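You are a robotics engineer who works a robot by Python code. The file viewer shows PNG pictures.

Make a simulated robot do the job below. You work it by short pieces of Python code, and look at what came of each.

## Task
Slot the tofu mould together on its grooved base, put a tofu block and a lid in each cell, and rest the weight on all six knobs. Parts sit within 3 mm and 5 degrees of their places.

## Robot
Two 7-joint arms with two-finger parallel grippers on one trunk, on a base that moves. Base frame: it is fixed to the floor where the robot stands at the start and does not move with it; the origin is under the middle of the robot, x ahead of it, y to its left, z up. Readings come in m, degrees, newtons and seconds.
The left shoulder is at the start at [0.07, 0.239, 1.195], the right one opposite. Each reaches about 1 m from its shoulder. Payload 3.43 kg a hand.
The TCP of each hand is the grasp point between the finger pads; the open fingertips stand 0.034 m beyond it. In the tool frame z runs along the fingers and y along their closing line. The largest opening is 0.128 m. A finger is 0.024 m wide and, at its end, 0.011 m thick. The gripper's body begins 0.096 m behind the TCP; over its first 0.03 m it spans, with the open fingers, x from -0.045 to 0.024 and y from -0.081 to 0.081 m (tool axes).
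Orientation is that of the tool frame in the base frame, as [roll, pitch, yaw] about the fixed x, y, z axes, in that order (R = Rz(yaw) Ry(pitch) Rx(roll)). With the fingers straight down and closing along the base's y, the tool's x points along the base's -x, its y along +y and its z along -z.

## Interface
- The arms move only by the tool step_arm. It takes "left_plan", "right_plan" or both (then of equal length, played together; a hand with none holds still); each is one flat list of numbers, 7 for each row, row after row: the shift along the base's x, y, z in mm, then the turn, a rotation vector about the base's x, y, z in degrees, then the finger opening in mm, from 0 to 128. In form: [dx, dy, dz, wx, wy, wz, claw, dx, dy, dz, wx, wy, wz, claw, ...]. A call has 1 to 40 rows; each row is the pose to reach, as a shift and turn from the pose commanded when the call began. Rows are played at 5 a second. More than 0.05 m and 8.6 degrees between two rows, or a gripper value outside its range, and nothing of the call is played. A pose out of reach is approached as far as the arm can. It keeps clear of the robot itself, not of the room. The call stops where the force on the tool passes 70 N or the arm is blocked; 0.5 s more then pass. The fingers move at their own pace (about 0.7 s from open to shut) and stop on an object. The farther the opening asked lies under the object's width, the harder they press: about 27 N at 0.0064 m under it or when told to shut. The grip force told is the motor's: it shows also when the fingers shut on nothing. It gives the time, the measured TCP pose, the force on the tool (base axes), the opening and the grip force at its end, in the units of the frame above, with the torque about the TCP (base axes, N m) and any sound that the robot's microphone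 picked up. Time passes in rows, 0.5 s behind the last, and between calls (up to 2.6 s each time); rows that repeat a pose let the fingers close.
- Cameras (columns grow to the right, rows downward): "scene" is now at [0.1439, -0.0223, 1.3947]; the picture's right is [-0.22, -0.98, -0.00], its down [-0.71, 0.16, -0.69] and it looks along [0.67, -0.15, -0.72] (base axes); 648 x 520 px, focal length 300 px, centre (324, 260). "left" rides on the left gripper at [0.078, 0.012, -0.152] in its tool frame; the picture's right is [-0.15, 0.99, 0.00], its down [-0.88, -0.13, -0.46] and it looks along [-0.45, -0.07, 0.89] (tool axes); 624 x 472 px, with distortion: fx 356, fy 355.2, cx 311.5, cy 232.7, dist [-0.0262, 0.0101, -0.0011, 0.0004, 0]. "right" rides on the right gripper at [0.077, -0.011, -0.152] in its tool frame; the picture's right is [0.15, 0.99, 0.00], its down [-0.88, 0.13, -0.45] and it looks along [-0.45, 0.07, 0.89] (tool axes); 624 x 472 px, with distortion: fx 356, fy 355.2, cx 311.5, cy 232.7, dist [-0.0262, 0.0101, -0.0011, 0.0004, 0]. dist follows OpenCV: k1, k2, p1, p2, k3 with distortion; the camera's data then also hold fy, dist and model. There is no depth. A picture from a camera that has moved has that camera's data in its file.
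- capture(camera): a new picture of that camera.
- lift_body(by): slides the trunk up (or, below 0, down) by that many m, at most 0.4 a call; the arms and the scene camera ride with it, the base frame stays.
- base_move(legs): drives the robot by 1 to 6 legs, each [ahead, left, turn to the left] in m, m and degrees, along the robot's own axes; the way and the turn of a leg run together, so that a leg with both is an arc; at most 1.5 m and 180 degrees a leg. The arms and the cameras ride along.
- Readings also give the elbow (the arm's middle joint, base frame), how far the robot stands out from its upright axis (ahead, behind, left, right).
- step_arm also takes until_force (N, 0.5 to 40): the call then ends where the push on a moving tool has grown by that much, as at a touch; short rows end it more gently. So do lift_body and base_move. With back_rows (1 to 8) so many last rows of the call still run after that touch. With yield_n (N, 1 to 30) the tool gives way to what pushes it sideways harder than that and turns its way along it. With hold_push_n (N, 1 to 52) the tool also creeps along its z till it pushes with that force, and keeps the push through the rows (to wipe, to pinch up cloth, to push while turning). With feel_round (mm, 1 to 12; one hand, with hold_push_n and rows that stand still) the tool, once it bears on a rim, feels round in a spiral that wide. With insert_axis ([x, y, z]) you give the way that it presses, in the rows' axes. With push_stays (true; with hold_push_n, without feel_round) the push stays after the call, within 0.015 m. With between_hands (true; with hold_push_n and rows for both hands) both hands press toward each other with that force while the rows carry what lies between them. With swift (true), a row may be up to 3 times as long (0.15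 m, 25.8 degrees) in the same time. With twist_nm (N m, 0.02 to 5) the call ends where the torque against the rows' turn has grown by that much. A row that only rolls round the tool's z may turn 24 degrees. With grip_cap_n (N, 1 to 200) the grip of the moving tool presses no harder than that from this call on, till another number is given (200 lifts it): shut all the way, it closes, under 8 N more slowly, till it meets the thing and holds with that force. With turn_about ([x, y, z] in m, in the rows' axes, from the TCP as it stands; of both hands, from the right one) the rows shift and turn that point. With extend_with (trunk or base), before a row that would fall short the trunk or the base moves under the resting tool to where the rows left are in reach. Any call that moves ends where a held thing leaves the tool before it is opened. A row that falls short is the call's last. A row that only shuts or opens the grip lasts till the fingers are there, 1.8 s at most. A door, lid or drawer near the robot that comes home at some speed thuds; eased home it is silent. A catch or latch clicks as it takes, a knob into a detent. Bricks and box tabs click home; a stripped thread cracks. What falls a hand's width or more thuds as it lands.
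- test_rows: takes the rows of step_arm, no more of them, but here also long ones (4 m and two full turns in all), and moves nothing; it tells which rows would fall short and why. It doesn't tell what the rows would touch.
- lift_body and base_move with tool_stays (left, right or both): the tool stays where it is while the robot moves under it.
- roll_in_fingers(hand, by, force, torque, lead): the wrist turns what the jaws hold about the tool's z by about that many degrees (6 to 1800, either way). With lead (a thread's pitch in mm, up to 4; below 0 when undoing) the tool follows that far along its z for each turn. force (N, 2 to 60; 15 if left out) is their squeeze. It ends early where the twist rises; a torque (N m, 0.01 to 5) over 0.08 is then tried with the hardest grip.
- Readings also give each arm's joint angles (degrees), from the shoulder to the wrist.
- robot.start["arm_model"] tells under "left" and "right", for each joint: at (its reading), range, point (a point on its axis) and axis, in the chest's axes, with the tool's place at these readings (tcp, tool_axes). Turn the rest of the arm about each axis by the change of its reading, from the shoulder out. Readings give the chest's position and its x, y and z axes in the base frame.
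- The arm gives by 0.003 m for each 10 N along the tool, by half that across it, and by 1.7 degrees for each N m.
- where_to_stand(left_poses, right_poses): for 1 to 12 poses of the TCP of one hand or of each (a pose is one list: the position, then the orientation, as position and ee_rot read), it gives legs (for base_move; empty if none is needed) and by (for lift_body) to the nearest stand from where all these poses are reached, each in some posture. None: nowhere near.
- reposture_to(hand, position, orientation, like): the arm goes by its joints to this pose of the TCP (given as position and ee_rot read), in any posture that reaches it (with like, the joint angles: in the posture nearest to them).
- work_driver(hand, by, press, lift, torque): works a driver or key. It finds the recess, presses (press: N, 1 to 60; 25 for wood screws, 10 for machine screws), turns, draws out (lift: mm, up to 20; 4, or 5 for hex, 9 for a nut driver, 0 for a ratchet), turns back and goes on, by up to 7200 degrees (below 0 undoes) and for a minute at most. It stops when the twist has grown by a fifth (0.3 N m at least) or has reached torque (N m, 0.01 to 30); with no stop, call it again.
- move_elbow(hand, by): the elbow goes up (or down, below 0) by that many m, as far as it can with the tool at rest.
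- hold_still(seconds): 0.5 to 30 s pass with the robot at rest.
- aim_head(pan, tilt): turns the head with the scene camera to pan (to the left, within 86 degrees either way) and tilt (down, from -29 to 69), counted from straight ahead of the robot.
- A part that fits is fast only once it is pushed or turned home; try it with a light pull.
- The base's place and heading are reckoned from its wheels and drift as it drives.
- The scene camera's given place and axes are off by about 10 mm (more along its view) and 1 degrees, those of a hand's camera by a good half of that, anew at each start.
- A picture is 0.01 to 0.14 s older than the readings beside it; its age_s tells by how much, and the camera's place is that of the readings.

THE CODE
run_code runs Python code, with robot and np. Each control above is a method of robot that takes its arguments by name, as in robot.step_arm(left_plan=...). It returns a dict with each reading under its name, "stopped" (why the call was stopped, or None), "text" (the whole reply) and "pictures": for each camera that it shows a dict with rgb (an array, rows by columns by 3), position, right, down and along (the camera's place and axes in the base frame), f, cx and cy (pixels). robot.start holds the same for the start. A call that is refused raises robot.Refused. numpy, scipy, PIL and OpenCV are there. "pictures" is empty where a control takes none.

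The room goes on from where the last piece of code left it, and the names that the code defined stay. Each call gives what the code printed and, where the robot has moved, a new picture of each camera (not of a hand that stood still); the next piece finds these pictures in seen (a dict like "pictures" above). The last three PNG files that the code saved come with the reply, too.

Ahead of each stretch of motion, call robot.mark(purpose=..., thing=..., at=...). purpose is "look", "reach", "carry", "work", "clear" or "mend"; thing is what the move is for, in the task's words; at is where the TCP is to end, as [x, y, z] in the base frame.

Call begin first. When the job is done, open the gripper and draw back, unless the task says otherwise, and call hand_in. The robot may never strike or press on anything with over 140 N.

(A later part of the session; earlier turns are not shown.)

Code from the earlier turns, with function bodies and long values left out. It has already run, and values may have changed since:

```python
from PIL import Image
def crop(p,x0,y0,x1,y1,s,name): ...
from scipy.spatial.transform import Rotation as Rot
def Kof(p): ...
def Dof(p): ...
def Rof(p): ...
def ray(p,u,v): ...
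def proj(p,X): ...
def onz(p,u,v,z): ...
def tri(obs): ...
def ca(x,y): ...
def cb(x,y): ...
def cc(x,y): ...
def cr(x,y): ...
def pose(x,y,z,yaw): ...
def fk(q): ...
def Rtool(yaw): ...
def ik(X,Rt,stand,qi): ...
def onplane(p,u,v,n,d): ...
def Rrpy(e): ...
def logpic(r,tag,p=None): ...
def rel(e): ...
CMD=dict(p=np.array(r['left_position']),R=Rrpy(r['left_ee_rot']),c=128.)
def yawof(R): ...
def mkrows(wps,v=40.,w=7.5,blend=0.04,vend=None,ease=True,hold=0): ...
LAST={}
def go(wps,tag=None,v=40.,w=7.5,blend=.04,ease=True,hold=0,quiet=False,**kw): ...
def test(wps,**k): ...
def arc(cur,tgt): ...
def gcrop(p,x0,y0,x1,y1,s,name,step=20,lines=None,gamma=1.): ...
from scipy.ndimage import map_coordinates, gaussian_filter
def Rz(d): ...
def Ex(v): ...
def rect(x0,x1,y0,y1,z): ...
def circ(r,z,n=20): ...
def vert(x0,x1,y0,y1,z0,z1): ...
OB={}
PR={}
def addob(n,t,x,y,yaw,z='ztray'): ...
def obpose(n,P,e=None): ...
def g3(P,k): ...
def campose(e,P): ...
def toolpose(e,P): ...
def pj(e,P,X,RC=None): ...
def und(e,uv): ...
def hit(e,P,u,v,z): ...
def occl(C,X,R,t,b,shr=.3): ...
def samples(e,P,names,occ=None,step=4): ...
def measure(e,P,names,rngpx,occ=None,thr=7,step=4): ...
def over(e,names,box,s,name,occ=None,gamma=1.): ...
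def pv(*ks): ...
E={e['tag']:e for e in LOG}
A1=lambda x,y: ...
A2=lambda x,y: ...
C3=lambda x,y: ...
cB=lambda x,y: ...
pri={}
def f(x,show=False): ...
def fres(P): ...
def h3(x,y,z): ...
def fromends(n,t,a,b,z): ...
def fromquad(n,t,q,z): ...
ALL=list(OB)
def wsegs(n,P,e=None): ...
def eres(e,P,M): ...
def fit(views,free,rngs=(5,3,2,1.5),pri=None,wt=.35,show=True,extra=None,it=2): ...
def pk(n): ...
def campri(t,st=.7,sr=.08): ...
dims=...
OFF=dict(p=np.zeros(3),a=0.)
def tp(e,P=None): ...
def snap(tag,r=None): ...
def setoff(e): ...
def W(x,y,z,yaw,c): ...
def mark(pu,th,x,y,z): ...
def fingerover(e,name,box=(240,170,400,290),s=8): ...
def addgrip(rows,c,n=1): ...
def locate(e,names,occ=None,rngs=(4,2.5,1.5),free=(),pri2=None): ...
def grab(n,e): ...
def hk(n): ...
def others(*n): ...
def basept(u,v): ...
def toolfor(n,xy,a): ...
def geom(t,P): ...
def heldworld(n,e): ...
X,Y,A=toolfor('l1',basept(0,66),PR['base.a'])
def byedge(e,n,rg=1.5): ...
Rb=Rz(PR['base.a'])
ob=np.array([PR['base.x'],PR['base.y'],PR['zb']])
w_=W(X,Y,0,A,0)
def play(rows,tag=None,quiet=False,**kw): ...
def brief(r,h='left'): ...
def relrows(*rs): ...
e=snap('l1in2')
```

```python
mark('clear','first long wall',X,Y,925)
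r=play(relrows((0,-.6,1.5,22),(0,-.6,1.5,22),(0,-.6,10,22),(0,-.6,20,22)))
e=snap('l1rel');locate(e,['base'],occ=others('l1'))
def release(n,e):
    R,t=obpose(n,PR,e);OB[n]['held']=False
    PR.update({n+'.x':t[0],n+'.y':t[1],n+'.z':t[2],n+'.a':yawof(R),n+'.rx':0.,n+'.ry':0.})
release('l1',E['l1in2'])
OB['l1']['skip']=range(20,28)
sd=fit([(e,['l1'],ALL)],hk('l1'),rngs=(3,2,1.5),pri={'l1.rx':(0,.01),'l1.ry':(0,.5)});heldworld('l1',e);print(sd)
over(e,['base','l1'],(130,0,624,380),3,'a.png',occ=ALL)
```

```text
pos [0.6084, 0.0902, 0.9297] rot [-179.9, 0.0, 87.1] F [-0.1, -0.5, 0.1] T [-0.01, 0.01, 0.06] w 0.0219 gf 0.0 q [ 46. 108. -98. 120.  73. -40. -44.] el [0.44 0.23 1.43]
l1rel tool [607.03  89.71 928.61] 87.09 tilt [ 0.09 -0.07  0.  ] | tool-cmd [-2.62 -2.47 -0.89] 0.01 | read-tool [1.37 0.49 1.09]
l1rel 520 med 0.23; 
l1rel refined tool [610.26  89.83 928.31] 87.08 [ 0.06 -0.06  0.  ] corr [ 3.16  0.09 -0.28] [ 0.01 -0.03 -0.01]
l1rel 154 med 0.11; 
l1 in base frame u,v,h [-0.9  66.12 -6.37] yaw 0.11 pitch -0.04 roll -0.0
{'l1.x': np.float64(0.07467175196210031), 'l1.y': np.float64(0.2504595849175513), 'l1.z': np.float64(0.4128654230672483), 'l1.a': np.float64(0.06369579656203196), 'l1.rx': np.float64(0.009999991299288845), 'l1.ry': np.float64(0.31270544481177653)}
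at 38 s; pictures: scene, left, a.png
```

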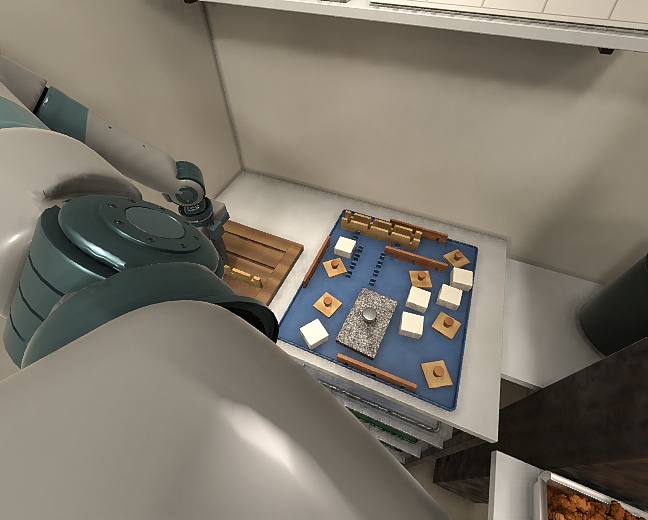

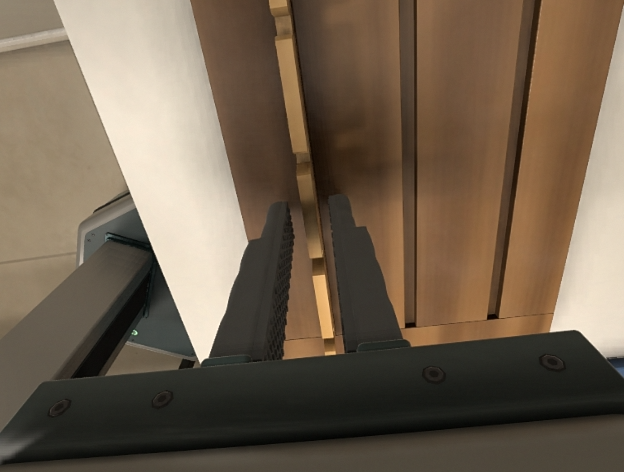

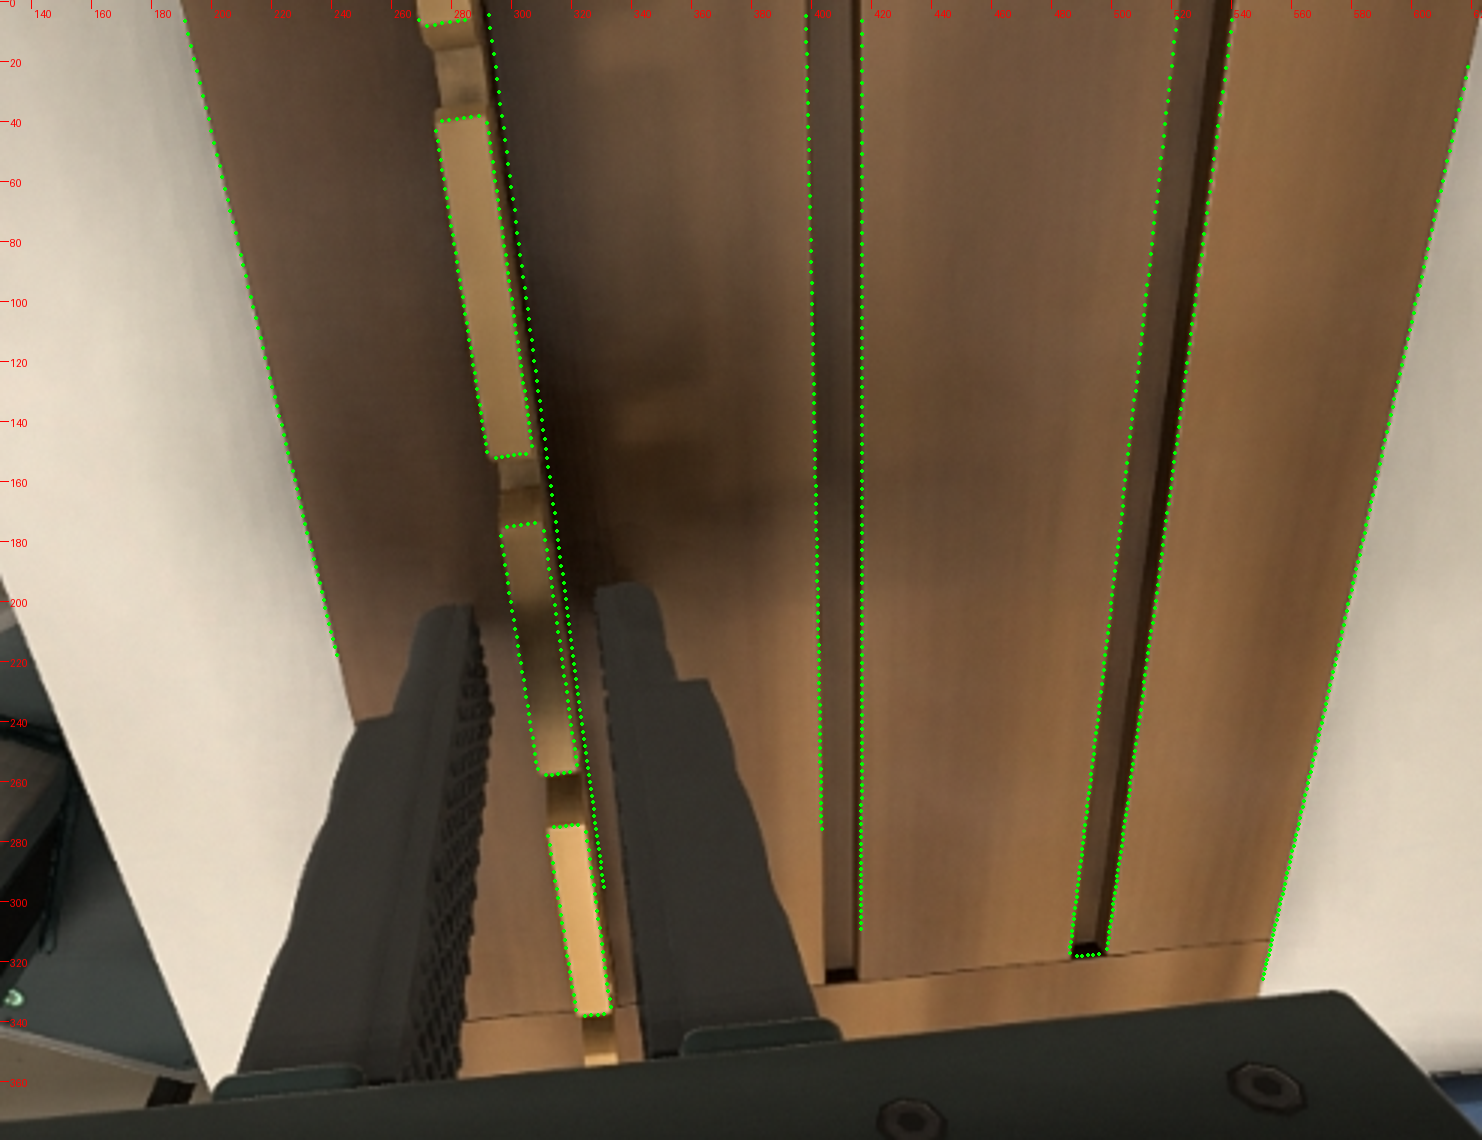

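```python
addob('l1o','long',868.22,-281.06,87.03)
OLD=[n if n!='l1' else 'l1o' for n in ALL]
pr=dict(pri);pr.update({k:(PR[k],4) for k in dims+['ztray']})
for t in ('l1pre','l1grip'): pr.update(campri(t,.8,.08))
for t in ('l1over','l1rel'): pr.update(campri(t,1.5,.08))
V=[(E[t],OLD) for t in ('start','s1','a1','a2','b1','sc0','sc3','l1pre')]+[(E['l1grip'],[n for n in OLD if n!='l1o'],OLD),(E['l1rel'],['base','l1'],['base','l1'])]
pr.update({'l1.rx':(0,.01),'l1.ry':(0,.01)})
sd=fit(V,list(dict.fromkeys(list(pr)+[k for n in OLD for k in pk(n)]+hk('l1'))),rngs=(1.5,1.5),pri=pr,extra=lambda P:fres(P).ravel()/1.2)
print({k:(round(PR[k],2),round(float(sd[k]),2)) for k in ['ztray']+dims+list(pri)[:6]})
for n in ALL: print(n,[round(PR[k],2) for k in pk(n)],end='; ')
print();heldworld('l1',e)
for t in ('start','s1','a1','a2','b1','l1pre','l1grip','l1rel'): print(t,g3(PR,t+':t'),g3(PR,t+':r'))
SITE={}
def offof(e):
    t,y,_=tp(e);return dict(p=t-e['cmd'][0],a=(y-e['cmd'][1]+180)%360-180)
print(offof(E['l1pre']),offof(E['l1grip']),offof(E['l1rel']))
```

```text
start 1091 med 0.13; s1 1074 med 0.12; a1 993 med 0.1; a2 1002 med 0.12; b1 942 med 0.13; sc0 987 med 0.15; sc3 946 med 0.12; l1pre 982 med 0.13; l1grip 695 med 0.14; l1rel 670 med 0.13; 
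{'ztray': (839.61, 1.16), 'zb': (858.2, 1.13), 'bL': (320.66, 0.74), 'bW': (230.67, 0.54), 'gL': (249.46, 0.65), 'gW': (9.81, 0.06), 'pitch': (66.15, 0.16), 'pitch2': (66.22, 0.19), 'cL': (180.24, 0.54), 'cT': (7.95, 0.08), 'cH': (35.67, 0.26), 'lL': (246.87, 0.64), 'lT': (8.0, 0.05), 'lH': (42.66, 0.22), 'sW': (12.93, 0.13), 'kS': (54.73, 0.14), 'kT': (8.47, 0.28), 'kR': (10.75, 0.08), 'kH': (29.74, 0.31), 'tS': (51.49, 0.15), 'tH': (28.62, 0.3), 'wL': (169.54, 0.5), 'wW': (99.67, 0.35), 'wT': (17.0, 0.38), 'wR': (16.91, 0.21), 'wH': (51.46, 0.45), 'Lt0': (-0.08, 0.41), 'Lr0': (0.19, 0.05), 'Lt1': (-4.58, 0.38), 'Lr1': (0.17, 0.08), 'Lt2': (-6.06, 0.9), 'Lr2': (-0.46, 0.14)}
base [674.3, 86.61, 86.73]; l1 [608.13, 89.51, 86.82]; l2 [902.48, -282.62, 87.19]; l3 [936.55, -284.29, 87.17]; cl [737.9, -140.84, -2.53]; cn [485.13, -377.11, 87.67]; cm [842.21, -404.09, 87.43]; cf [958.98, -393.45, 87.11]; k1 [618.23, -216.06, -19.62]; k2 [741.25, -193.35, 40.61]; k3 [534.79, -509.57, 29.23]; k4 [666.66, -517.66, -19.61]; k5 [786.74, -433.05, 19.92]; k6 [896.52, -522.8, -43.67]; t1 [525.38, -214.83, -37.74]; t2 [817.49, -200.37, -1.97]; t3 [631.12, -433.24, 4.39]; t4 [712.2, -436.51, -4.86]; t5 [747.69, -514.27, -5.15]; t6 [819.3, -538.98, 2.18]; w [606.73, -328.3, -7.2]; 
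l1 in base frame u,v,h [-0.88 66.23 -6.16] yaw 0.09 pitch -0.0 roll -0.0
start [-0.1178  0.128  -0.1643] [ 0.0583  0.0019 -0.0092]
s1 [-0.2985 -0.3792  0.2221] [ 0.0111  0.021  -0.0907]
a1 [ 0.1247  0.0093 -0.559 ] [ 0.0171 -0.0199 -0.0032]
a2 [0.1725 0.3652 0.3784] [0.0318 0.0185 0.0797]
b1 [-0.3968  0.1507 -0.5409] [-0.0013  0.0169  0.0428]
l1pre [0.1922 0.2462 0.6628] [ 0.0006  0.0373 -0.0063]
l1grip [ 0.0989 -0.595   0.5035] [-0.0162  0.0025 -0.0005]
l1rel [ 1.7076  0.4746 -0.4606] [-0.0017  0.0123 -0.0023]
{'p': array([-2.4588, -1.6552,  0.6233]), 'a': np.float64(-0.035796613182071724)} {'p': array([-1.5683, -1.0002, -0.0593]), 'a': np.float64(0.06549914883183305)} {'p': array([-0.9458, -2.0033, -1.3406]), 'a': np.float64(0.006231903407240225)}
at 38 s; pictures: none, as the robot has not moved
```

```python
SITE['rack']=offof(E['l1pre']);SITE['base']=offof(E['l1over'])
def useoff(k): OFF.update(p=SITE[k]['p'].copy(),a=SITE[k]['a'])
def here(z,c,yaw=None):
    return (CMD['p'][0],CMD['p'][1],z/1000,yawof(CMD['R']) if yaw is None else yaw,c)
def near(e,R_=170,ex=()):
    t=tp(e)[0];return [n for n in ALL if n not in ex and not OB[n].get('held') and np.hypot(PR[n+'.x']-t[0],PR[n+'.y']-t[1])<R_+(120 if n=='base' else 0)]
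def reach_wall(n,name,tag,zpre=938,zup=975,along=0.,site='rack',yawadd=0):
    x,y,a=[PR[k] for k in pk(n)];a+=yawadd;x+=along*np.cos(np.radians(a));y+=along*np.sin(np.radians(a));useoff(site)
    mark('reach',name,x,y,897)
    h=here(zup,22);h=h[:3]+(h[3]+360*round((a-h[3])/360),22)
    go([h,W(x,y,zup,a,22),W(x,y,zpre,a,22)],blend=.04)
    e=snap(tag);locate(e,near(e,ex=[n]));old=[PR[k] for k in pk(n)]
    fit([(e,[n],ALL)],pk(n),rngs=(3,2,1.5),pri={k:(PR[k],1.5) for k in pk(n)});print(n,np.round(old,2),'->',[round(PR[k],2) for k in pk(n)]);return e
e=reach_wall('l2','second long wall of the mould','l2pre')
over(e,ALL,(150,0,480,360),3,'a.png')
```

```text
pos [0.9023, -0.2816, 0.936] rot [180.0, 0.1, 87.1] F [0.8, 0.4, 0.5] T [-0.03, -0.02, -0.05] w 0.0219 gf 0.1 q [ 63.  52. -75.  78.  75. -80. -38.] el [ 0.69 -0.03  1.24]
l2pre tool [ 902.12 -283.16  936.12] 87.12 tilt [ 0.18 -0.06  0.  ] | tool-cmd [-2.82 -2.19 -1.26] -0.11 | read-tool [ 0.18  1.56 -0.12]
l2pre 265 med 0.17; 
l2pre refined tool [ 902.73 -282.96  936.11] 87.05 [ 0.21 -0.04  0.  ] corr [0.77 0.11 0.02] [ 0.02  0.02 -0.06]
l2pre 220 med 0.09; 
l2 [ 902.48 -282.62   87.19] -> [902.24, -282.67, 87.18]
at 41 s; pictures: scene, left, a.png
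```

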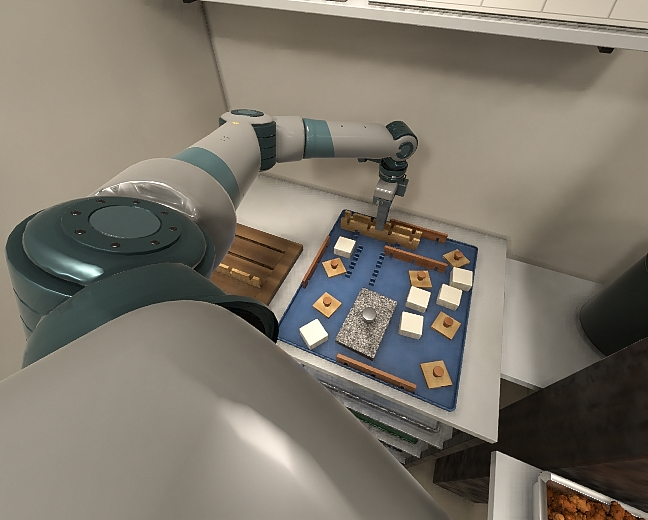

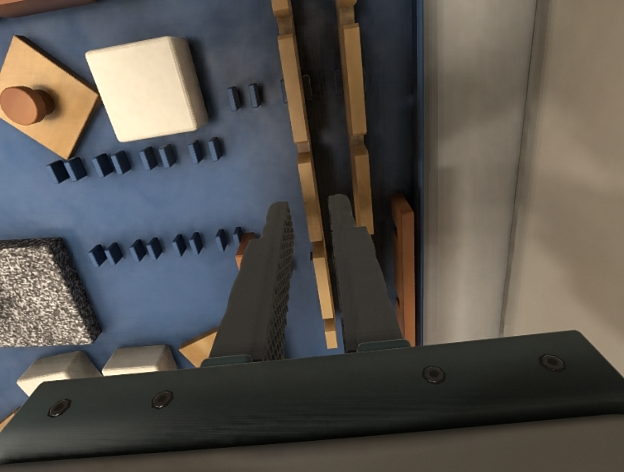

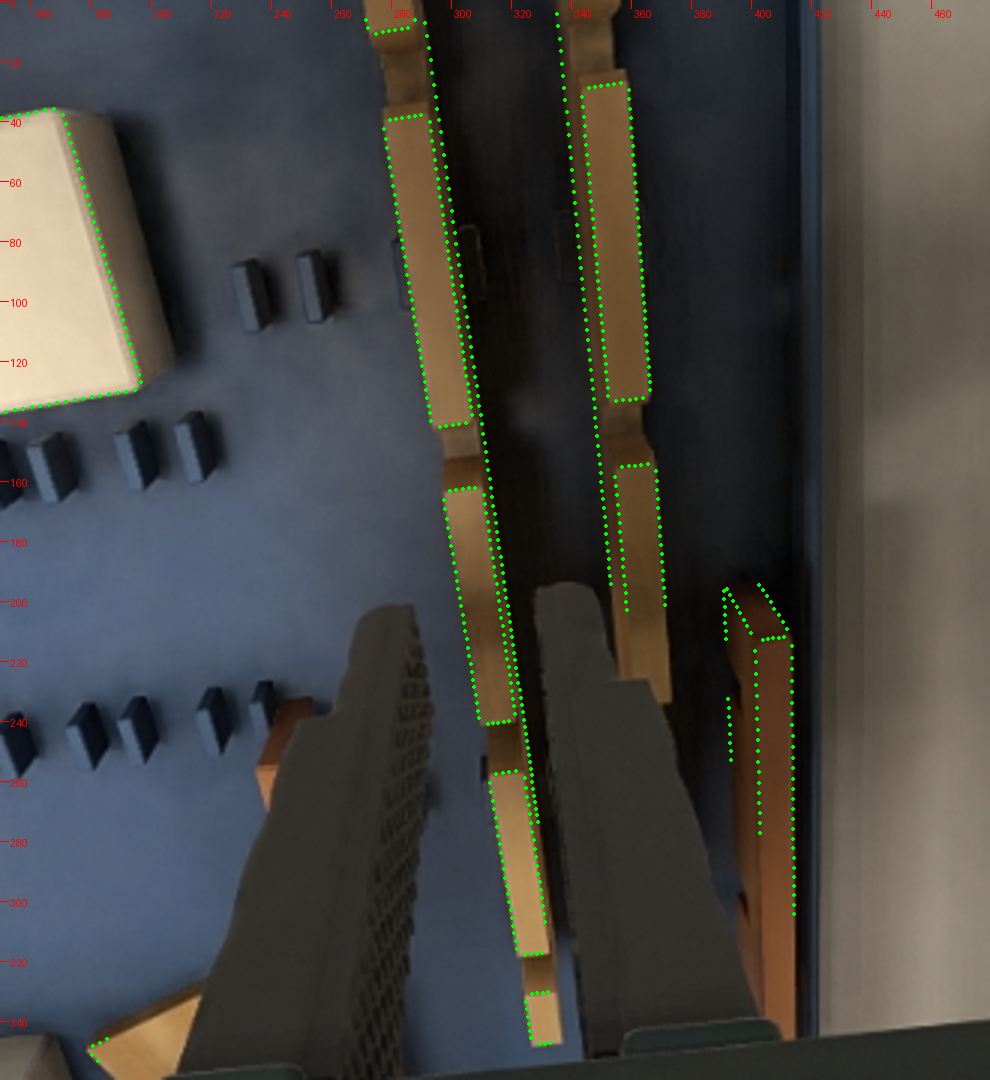

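```python
def grip_wall(n,e,tag,z=896,along=0.,yawadd=0):
    setoff(e);x,y,a=[PR[k] for k in pk(n)];a+=yawadd;x+=along*np.cos(np.radians(a));y+=along*np.sin(np.radians(a))
    r=play(addgrip(mkrows([W(x,y,z,a,20)],v=25),0))
    e=snap(tag);locate(e,near(e,220,ex=[n]));grab(n,e)
    ks=[n+k for k in ('.x','.y','.a','.z','.rx')]
    sd=fit([(e,[n],ALL)],ks,rngs=(3,2,1.5),pri={n+'.x':(PR[n+'.x'],1),n+'.z':(PR[n+'.z'],.7),n+'.rx':(0,.25),n+'.a':(round(PR[n+'.a']/180)*180-.2,.3)});pv(*hk(n));return e
def carry(n,e,name,uv,da,h,tag,site='base',zup=985,zmid=975,seat=-6):
    setoff(e);t,y0,_=tp(e);w0=W(t[0],t[1],zup,y0,0);useoff(site)
    X,Y,A=toolfor(n,basept(*uv),PR['base.a']+da);A+=360*round((y0-A)/360) if abs(y0-A)>200 else 0
    mark('carry',name,X,Y,PR['zb']+seat-PR[n+'.z'])
    go([w0,W(X,Y,zmid,A,0),W(X,Y,PR['zb']+h-PR[n+'.z'],A,0)],blend=.04,hold=1)
    e=snap(tag);e['corr']=1;return e
def placed(): return [n for n in ALL if not OB[n].get('held') and PR[n+'.y']>-60 and n!='l1o']
def locb(e,names=None):
    pr=campri(e['tag'],2.5,.1);fit([(e,names or placed(),ALL)],list(pr),rngs=(6,4,2.5,1.5),pri=pr)
    t,y,tl=tp(e);print(e['tag'],'refined tool',np.round(t,2),round(y,2),np.round(tl,2),'corr',np.round(g3(PR,e['tag']+':t'),2),np.round(g3(PR,e['tag']+':r'),2))
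e=grip_wall('l2',e,'l2grip')
assert LAST['r']['left_grip_width']>.006
e=carry('l2',e,'second long wall, into the middle groove',(0,0),0,5,'l2over');locb(e);heldworld('l2',e)
over(e,ALL,(60,0,560,380),3,'a.png')
```

```text
pos [0.9028, -0.2808, 0.8983] rot [-179.9, -0.2, 87.2] F [-0.3, -1.0, 0.1] T [0.07, -0.03, 0.01] w 0.007 gf 26.9 q [ 61.  50. -77.  75.  74. -76. -38.] el [ 0.68 -0.03  1.22]
l2grip tool [ 902.63 -282.89  897.35] 87.01 tilt [ 0.21  0.22 -0.  ] | tool-cmd [-1.81 -2.22  0.08] -0.34 | read-tool [0.17 2.09 0.95]
l2grip 382 med 0.13; 
l2grip refined tool [ 902.65 -283.02  895.96] 87.05 [ 0.2  0.2 -0. ] corr [-0.1  -0.06 -1.42] [-0.02 -0.02  0.04]
held l2 [  0.14   0.23 -56.35] 0.12 -0.2 0.2
l2grip 128 med 0.1; 
{'l2.x': 0.28, 'l2.y': 0.27, 'l2.z': -56.5, 'l2.a': -0.12, 'l2.rx': -0.01, 'l2.ry': np.float64(0.2)}
pos [0.6732, 0.0863, 0.9203] rot [179.9, -0.1, 86.9] F [0.4, 0.4, -0.4] T [-0.01, 0.0, 0.0] w 0.007 gf 27.2 q [ 45. 102. -91. 111.  80. -44. -50.] el [0.48 0.22 1.4 ]
l2over tool [672.22  85.07 921.04] 86.84 tilt [-0.17  0.17  0.  ] | tool-cmd [-3.45 -2.47  0.03] -0.17 | read-tool [ 0.98  1.23 -0.74]
l2over 611 med 0.13; 
l2over refined tool [674.45  85.28 919.38] 86.79 [-0.15  0.16  0.  ] corr [ 2.38  0.21 -1.68] [-0.01  0.02 -0.05]
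l2 in base frame u,v,h [-0.88 -0.1   4.68] yaw -0.06 pitch 0.04 roll -0.16
at 47 s; pictures: scene, left, a.png
```

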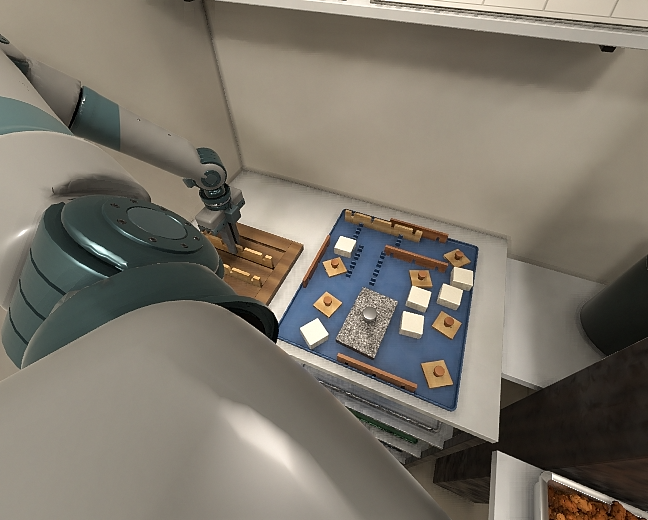

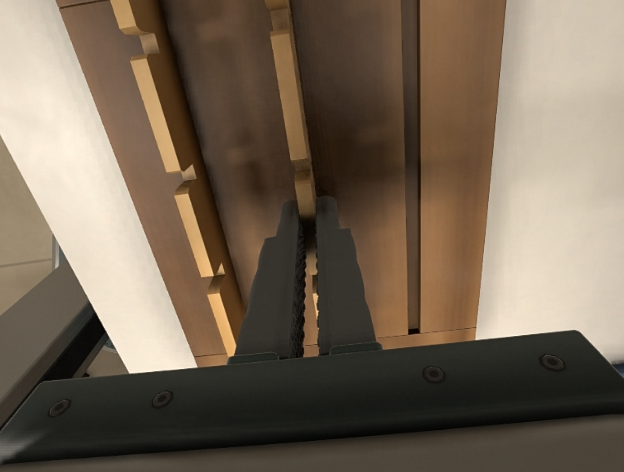

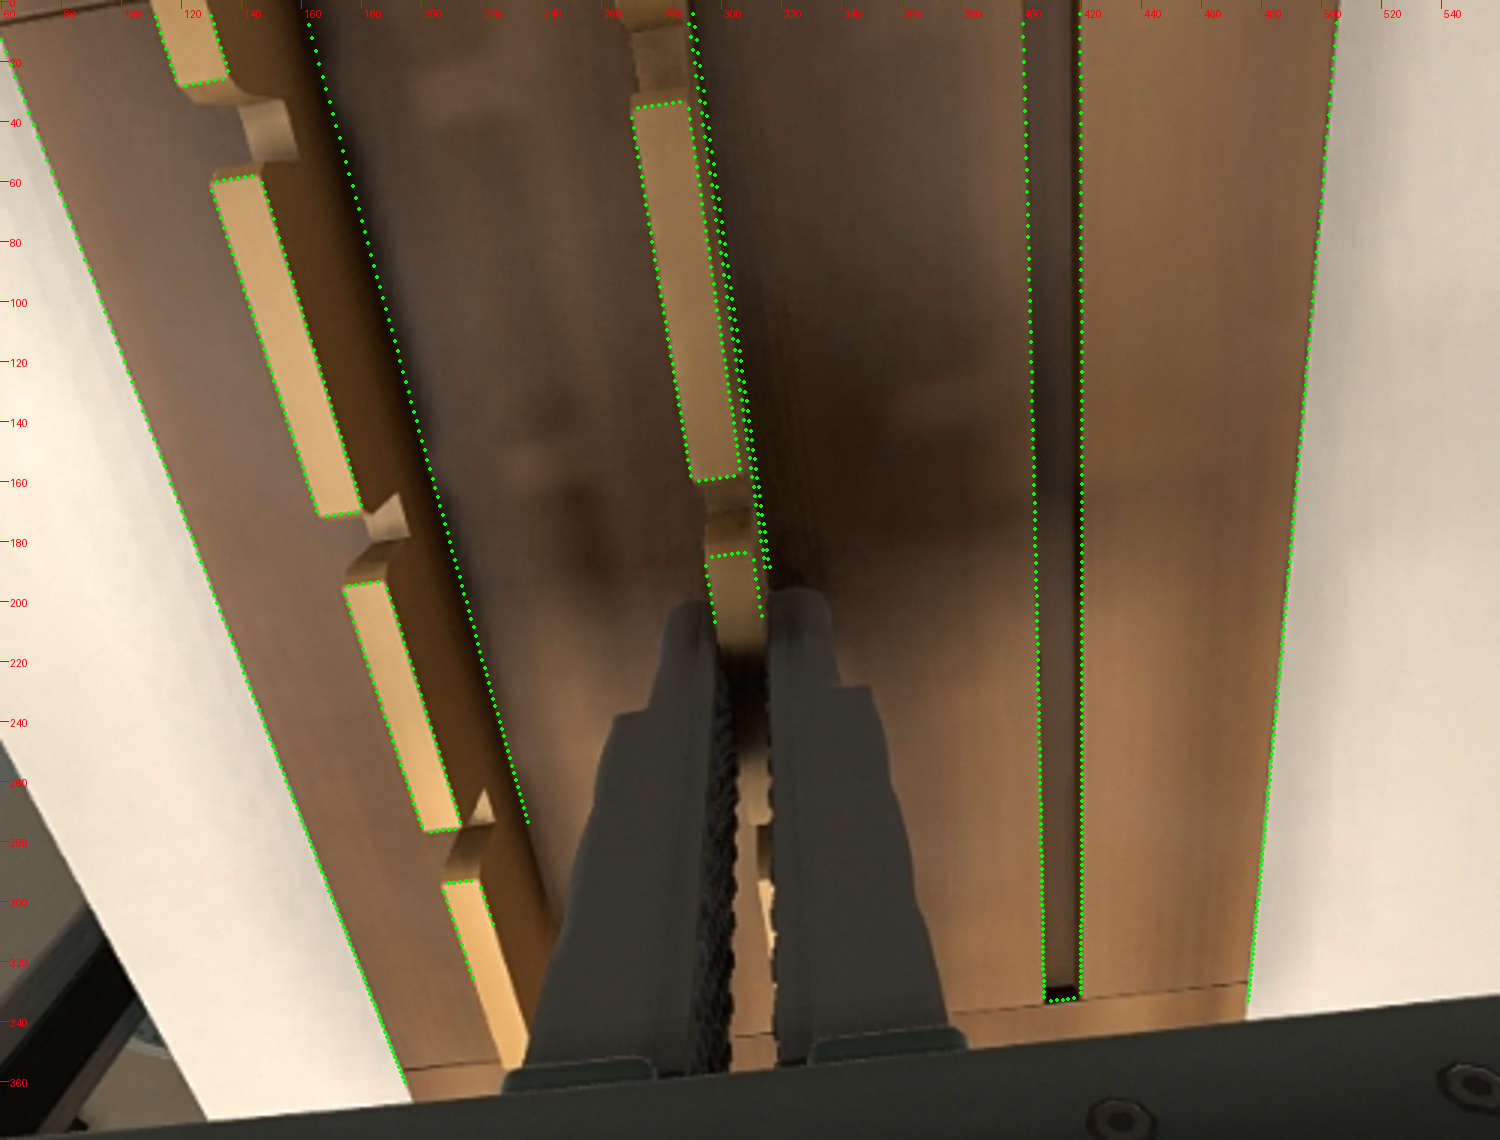

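```python
SITE['base']=offof(e)
def lower(n,e,uv,da,h,tag,v=3.,F=8,name=None):
    setoff(e);X,Y,A=toolfor(n,basept(*uv),PR['base.a']+da);y0=tp(e)[1];A+=360*round((y0-A)/360)
    mark('work',name or n,X,Y,PR['zb']+h-PR[n+'.z'])
    rows=mkrows([W(X,Y,PR['zb']+h-PR[n+'.z'],A,0)],v=v,ease=False,hold=1)
    k=len(rows);fr=np.minimum(1,np.arange(1,k+1)/1.5)[:,None];rows[:,:2]=rows[-1,:2]*fr;rows[:,3:6]=rows[-1,3:6]*fr;rows[:,6]=0
    r=play(rows,until_force=F)
    e=snap(tag);locb(e);heldworld(n,e);return e
e=lower('l2',e,(-.3,0),0,-7.5,'l2in',name='second long wall, down into its groove')
```

```text
pos [0.6744, 0.0867, 0.9133] rot [-179.9, -0.5, 87.0] F [-2.1, -2.1, 0.6] T [-0.05, 0.07, 0.04] w 0.007 gf 27.1 q [ 44. 101. -91. 110.  80. -44. -50.] el [0.48 0.22 1.4 ]
    ["stopped in row 6 (left hand): the force on the tool changed by as much as was asked; the commanded pose now lies on the row's line, as far along as the tool got"]
l2in tool [673.83  85.   911.39] 86.93 tilt [ 0.15  0.4  -0.  ] | tool-cmd [-1.93 -3.28  2.56] -0.14 | read-tool [0.57 1.7  1.91]
l2in 633 med 0.13; 
l2in refined tool [675.19  85.61 911.45] 86.9 [ 0.1   0.43 -0.  ] corr [1.27 0.52 0.11] [ 0.03 -0.05 -0.03]
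l2 in base frame u,v,h [-0.24 -0.57 -3.25] yaw 0.06 pitch -0.23 roll 0.09
at 49 s; pictures: scene, left
```

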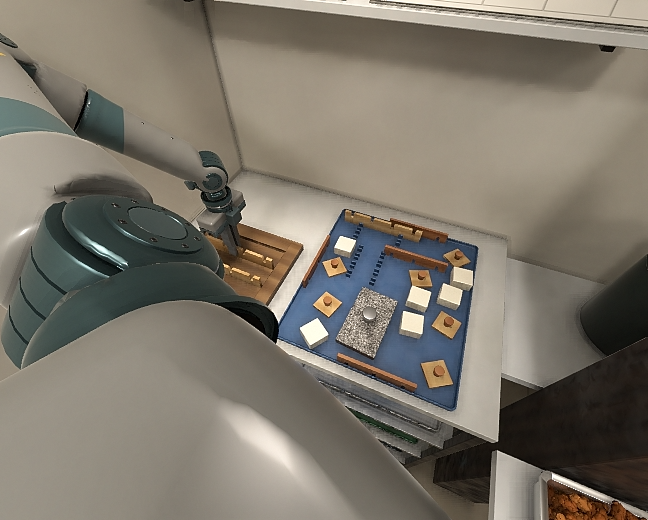

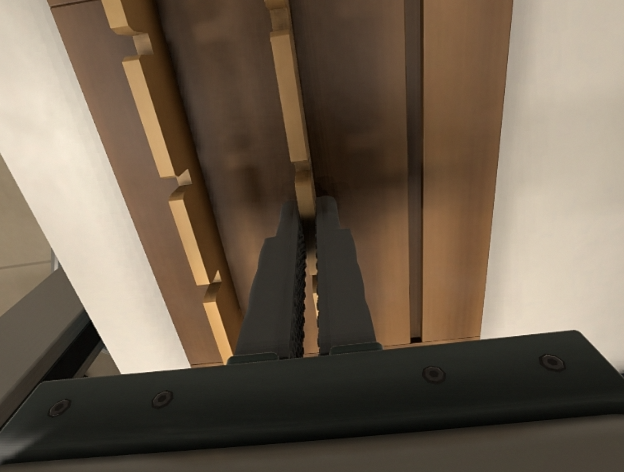

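```python
sav=dict(PR)
OB['l2']['skip']=range(20,28)
sd=fit([(e,['l2'],ALL)],hk('l2'),rngs=(2,1.5),pri={'l2.rx':(0,.01),'l2.ry':(0.2,.3)});pv(*hk('l2'));print(sd);heldworld('l2',e)
sd=fit([(E[t],['l1'],ALL) for t in('l2over','l2in','l1rel')],hk('l1'),rngs=(2,1.5),pri={'l1.rx':(0,.01)});print(sd);heldworld('l1',e)
PR.update(sav)
r=robot.hold_still(seconds=.5) if False else None
gcrop(e['p'],230,0,350,220,6,'a.png',gamma=.6);gcrop(E['l2over']['p'],230,0,350,220,6,'b.png',gamma=.6)
```

```text
l2in 85 med 0.09; 
{'l2.x': -0.09, 'l2.y': 0.2, 'l2.z': -55.42, 'l2.a': -0.08, 'l2.rx': -0.0, 'l2.ry': 0.2}
{'l2.x': np.float64(0.2586334889289229), 'l2.y': np.float64(0.2081427623417486), 'l2.z': np.float64(0.923622497080922), 'l2.a': np.float64(0.17147029972269479), 'l2.rx': np.float64(0.009999995147525835), 'l2.ry': np.float64(0.29951694785077526)}
l2 in base frame u,v,h [-0.63 -0.64 -2.17] yaw 0.09 pitch -0.23 roll 0.1
l2over 156 med 0.12; l2in 160 med 0.1; l1rel 39 med 0.12; 
{'l1.x': np.float64(0.10502516111803788), 'l1.y': np.float64(0.15893079507251498), 'l1.z': np.float64(0.22374267709111142), 'l1.a': np.float64(0.10931206964707513), 'l1.rx': np.float64(0.009999630729028196), 'l1.ry': np.float64(0.23488540018078988)}
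l1 in base frame u,v,h [-0.9  66.26 -6.28] yaw 0.11 pitch -0.01 roll -0.0
at 49 s; pictures: a.png, b.png
```

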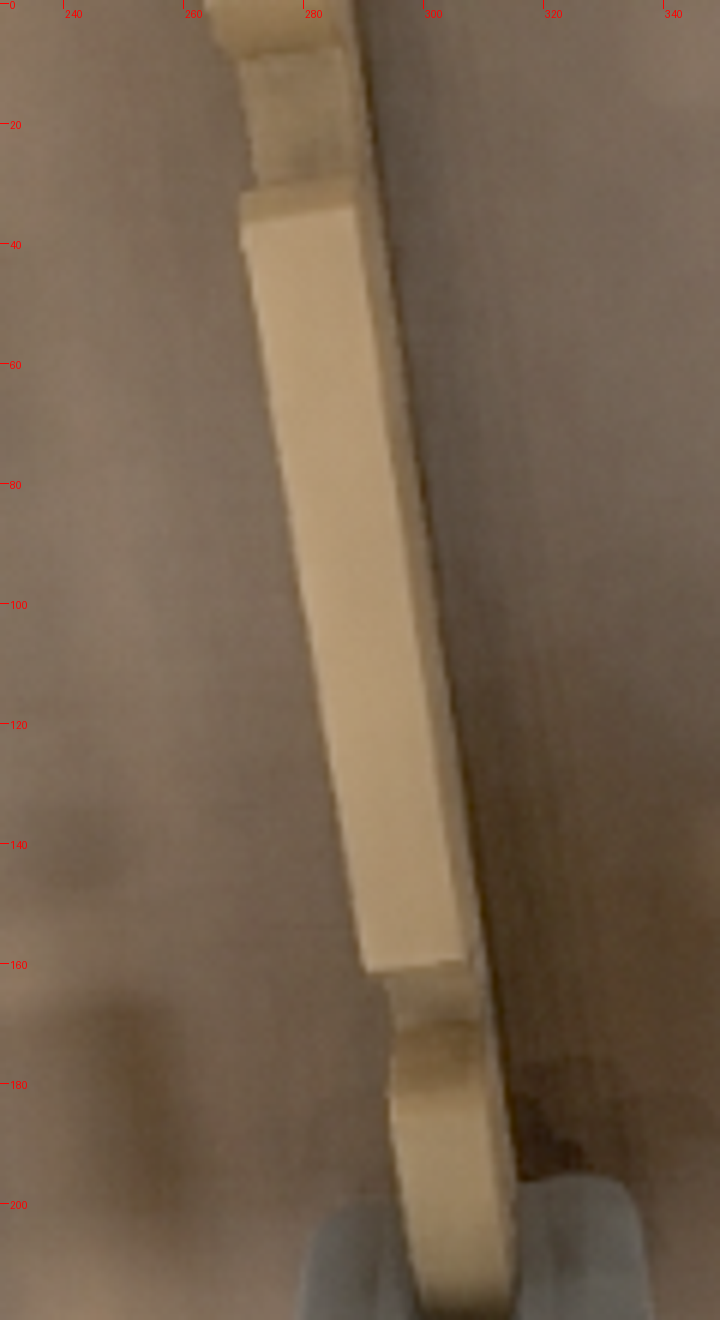

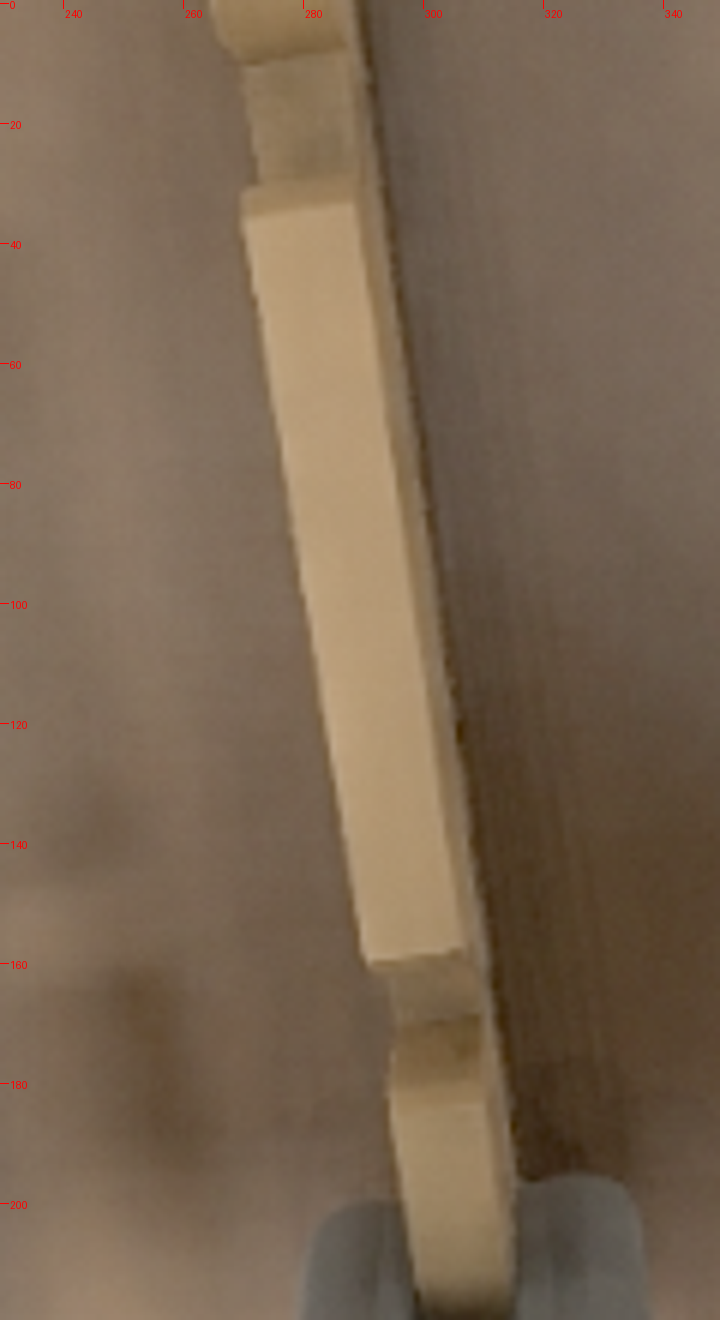

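```python
def slotedges(e,n):
    out=[]
    for xl in (92.8,39.6,26.6,-26.6,-39.6,-92.8,-105.8):
        R,t=obpose(n,PR,e);xs=xl+np.arange(-3,3.01,.1);yl=0 if xl>0 else -2.5
        uv=pj(e,PR,np.c_[xs,np.full(len(xs),yl),np.full(len(xs),PR['lH'])]@R.T+t)[0]
        g=gaussian_filter(e['p']['rgb'].astype(float).mean(2),.7);pr=map_coordinates(g,[uv[:,1],uv[:,0]],order=3);d=np.abs(np.gradient(pr));j=d.argmax()
        out.append((xl,round(float(xs[j]-xl),2),round(float(d[j]*10),1)))
    return out
for t in('l2grip','l2over','l2in'): print(t,slotedges(E[t],'l2'))
ims=[Image.fromarray(E[t]['p']['rgb'][230:360,290:340]).resize((400,1040),Image.BICUBIC) for t in ('l2grip','l2over','l2in')]
Image.fromarray((255*(np.hstack([np.array(i) for i in ims])/255.)**.6).astype(np.uint8)).save('a.png')
gcrop(seen['scene'],200,215,310,310,10,'b.png')
```

```text
l2grip [(92.8, 0.1, 30.2), (39.6, 0.2, 48.0), (26.6, 0.0, 26.8), (-26.6, 0.9, 0.5), (-39.6, 3.0, 1.0), (-92.8, 2.1, 3.6), (-105.8, -3.0, 0.9)]
l2over [(92.8, 0.1, 30.9), (39.6, 0.1, 34.5), (26.6, 2.2, 12.6), (-26.6, -2.9, 1.5), (-39.6, 1.6, 0.5), (-92.8, 2.1, 2.9), (-105.8, -3.0, 0.9)]
l2in [(92.8, -0.2, 32.7), (39.6, -0.8, 39.8), (26.6, 1.5, 12.9), (-26.6, 0.5, 0.8), (-39.6, -2.0, 1.0), (-92.8, 3.0, 3.0), (-105.8, 2.7, 0.5)]
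at 49 s; pictures: a.png, b.png
```

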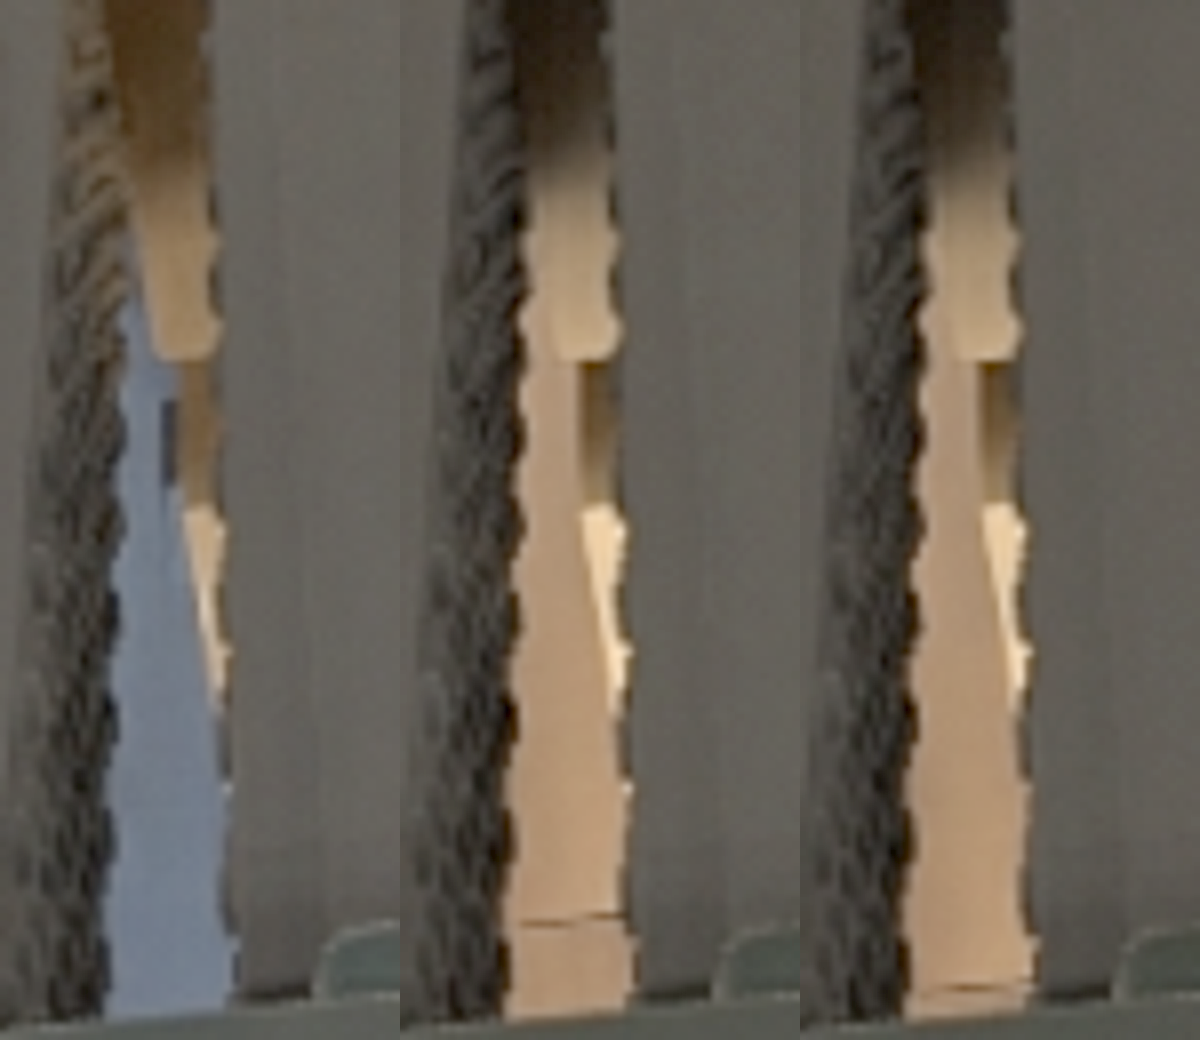

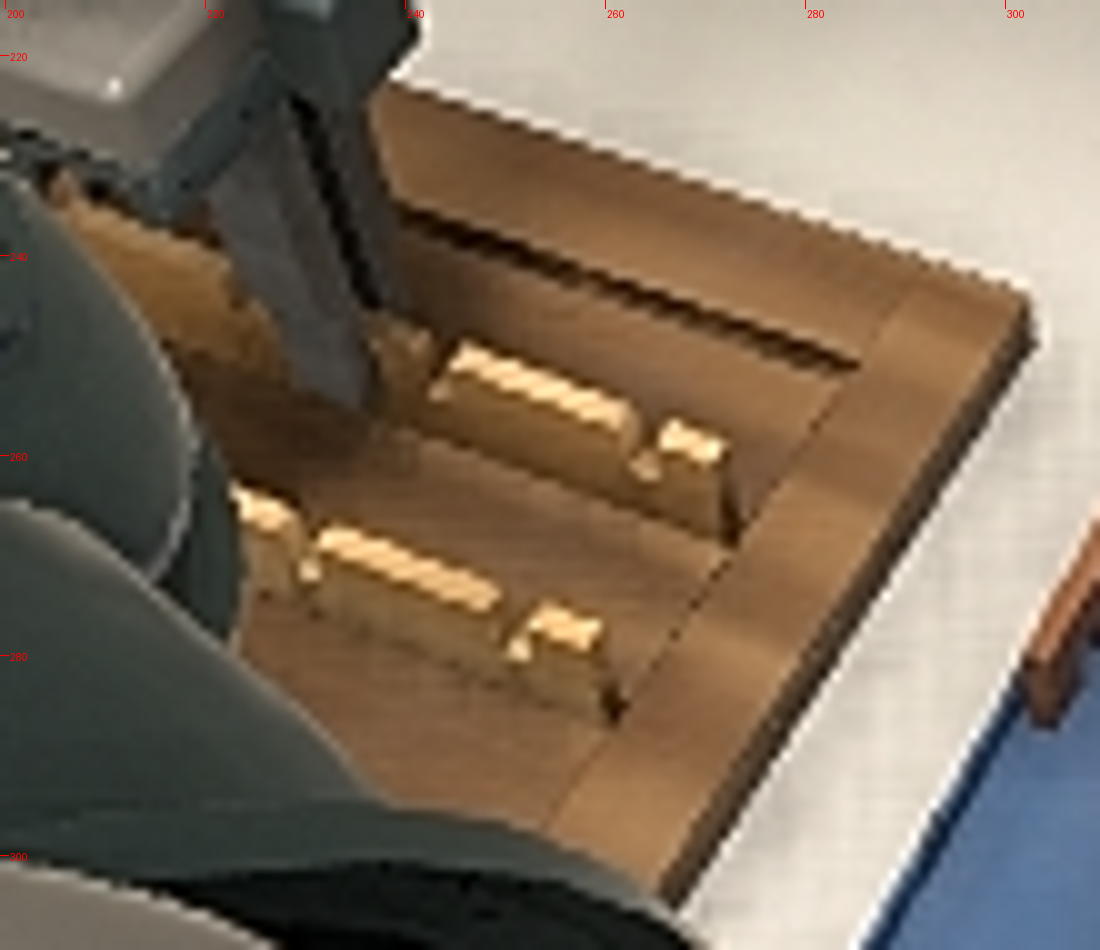

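```python
def b2w(u,v,h=0): return Rz(PR['base.a'])@np.array([u,v,h],float)+[PR['base.x'],PR['base.y'],PR['zb']]
def seam(e,u0,vs):
    g=e['p']['rgb'].astype(float).mean(2);out=[]
    us=u0+np.arange(-3,3.01,.1);pr=0;n=0
    for v in vs:
        uv=pj(e,PR,np.array([b2w(u,v) for u in us]))[0]
        if uv.min()<0 or uv[:,0].max()>622: continue
        pr=pr+map_coordinates(g,[uv[:,1],uv[:,0]],order=3);n+=1
    if not n: return None
    pr=pr/n;pr=pr-np.linspace(pr[0],pr[-1],len(pr));return round(float(us[pr.argmin()]),2),n,round(float(pr.min()),1)
for t in ('l2over','l2in','l2grip'):
    if t!='l2grip': print(t,'+',seam(E[t],124.7,np.arange(85,112,1.)),'-',seam(E[t],-124.7,np.arange(-110,-75,1.)),seam(E[t],-124.7,np.arange(90,110,1.)))
for t in ('start','s1'): print(t,'+',seam(E[t],124.7,np.arange(-110,-75,1.)),seam(E[t],124.7,np.arange(-55,-10,1.)),'-',seam(E[t],-124.7,np.arange(-110,-75,1.)),seam(E[t],-124.7,np.arange(-55,-10,1.)))
for t in ('a1','a2','b1','l1rel'): print(t,'-',seam(E[t],-124.7,np.arange(-110,-75,1.)))
# profile across the held wall's right side, in base v at the base top
for t in ('l2over','l2in'):
    g=E[t]['p']['rgb'].astype(float).mean(2)
    for u in (95,70,45):
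        vs=np.arange(-1,-8.1,-.5);pr=np.mean([map_coordinates(g,pj(E[t],PR,np.array([b2w(u+d,v) for v in vs]))[0].T[::-1],order=1) for d in range(-5,6)],0);print(t,u,np.round(pr))
```

```text
l2over + None - (-125.8, 35, -23.4) (-125.7, 20, -36.2)
l2in + None - (-125.8, 35, -23.4) (-126.1, 20, -35.3)
start + (124.4, 35, -17.1) (124.3, 45, -14.0) - (-124.3, 35, -25.6) (-124.2, 45, -38.0)
s1 + (124.4, 35, -15.9) (124.4, 45, -13.5) - (-124.1, 35, -21.7) (-124.2, 45, -36.9)
a1 - (-124.2, 35, -17.9)
a2 - (-124.1, 35, -48.1)
b1 - (-124.1, 35, -54.8)
l1rel - (-125.8, 35, -21.4)
l2over 95 [85. 83. 72. 66. 64. 64. 55. 35. 30. 37. 40. 40. 42. 43. 44.]
l2over 70 [109. 103.  77.  63.  63.  64.  52.  33.  28.  36.  40.  40.  39.  40.  41.]
l2over 45 [102.  93.  73.  61.  60.  59.  47.  28.  20.  21.  24.  23.  22.  24.  24.]
l2in 95 [82. 82. 80. 69. 61. 57. 55. 40. 26. 30. 35. 36. 37. 38. 39.]
l2in 70 [102. 103. 100.  78.  60.  57.  55.  41.  25.  29.  35.  36.  35.  36.  37.]
l2in 45 [95. 96. 93. 74. 60. 56. 53. 41. 22. 17. 21. 22. 22. 22. 22.]
at 49 s; pictures: none, as the robot has not moved
```

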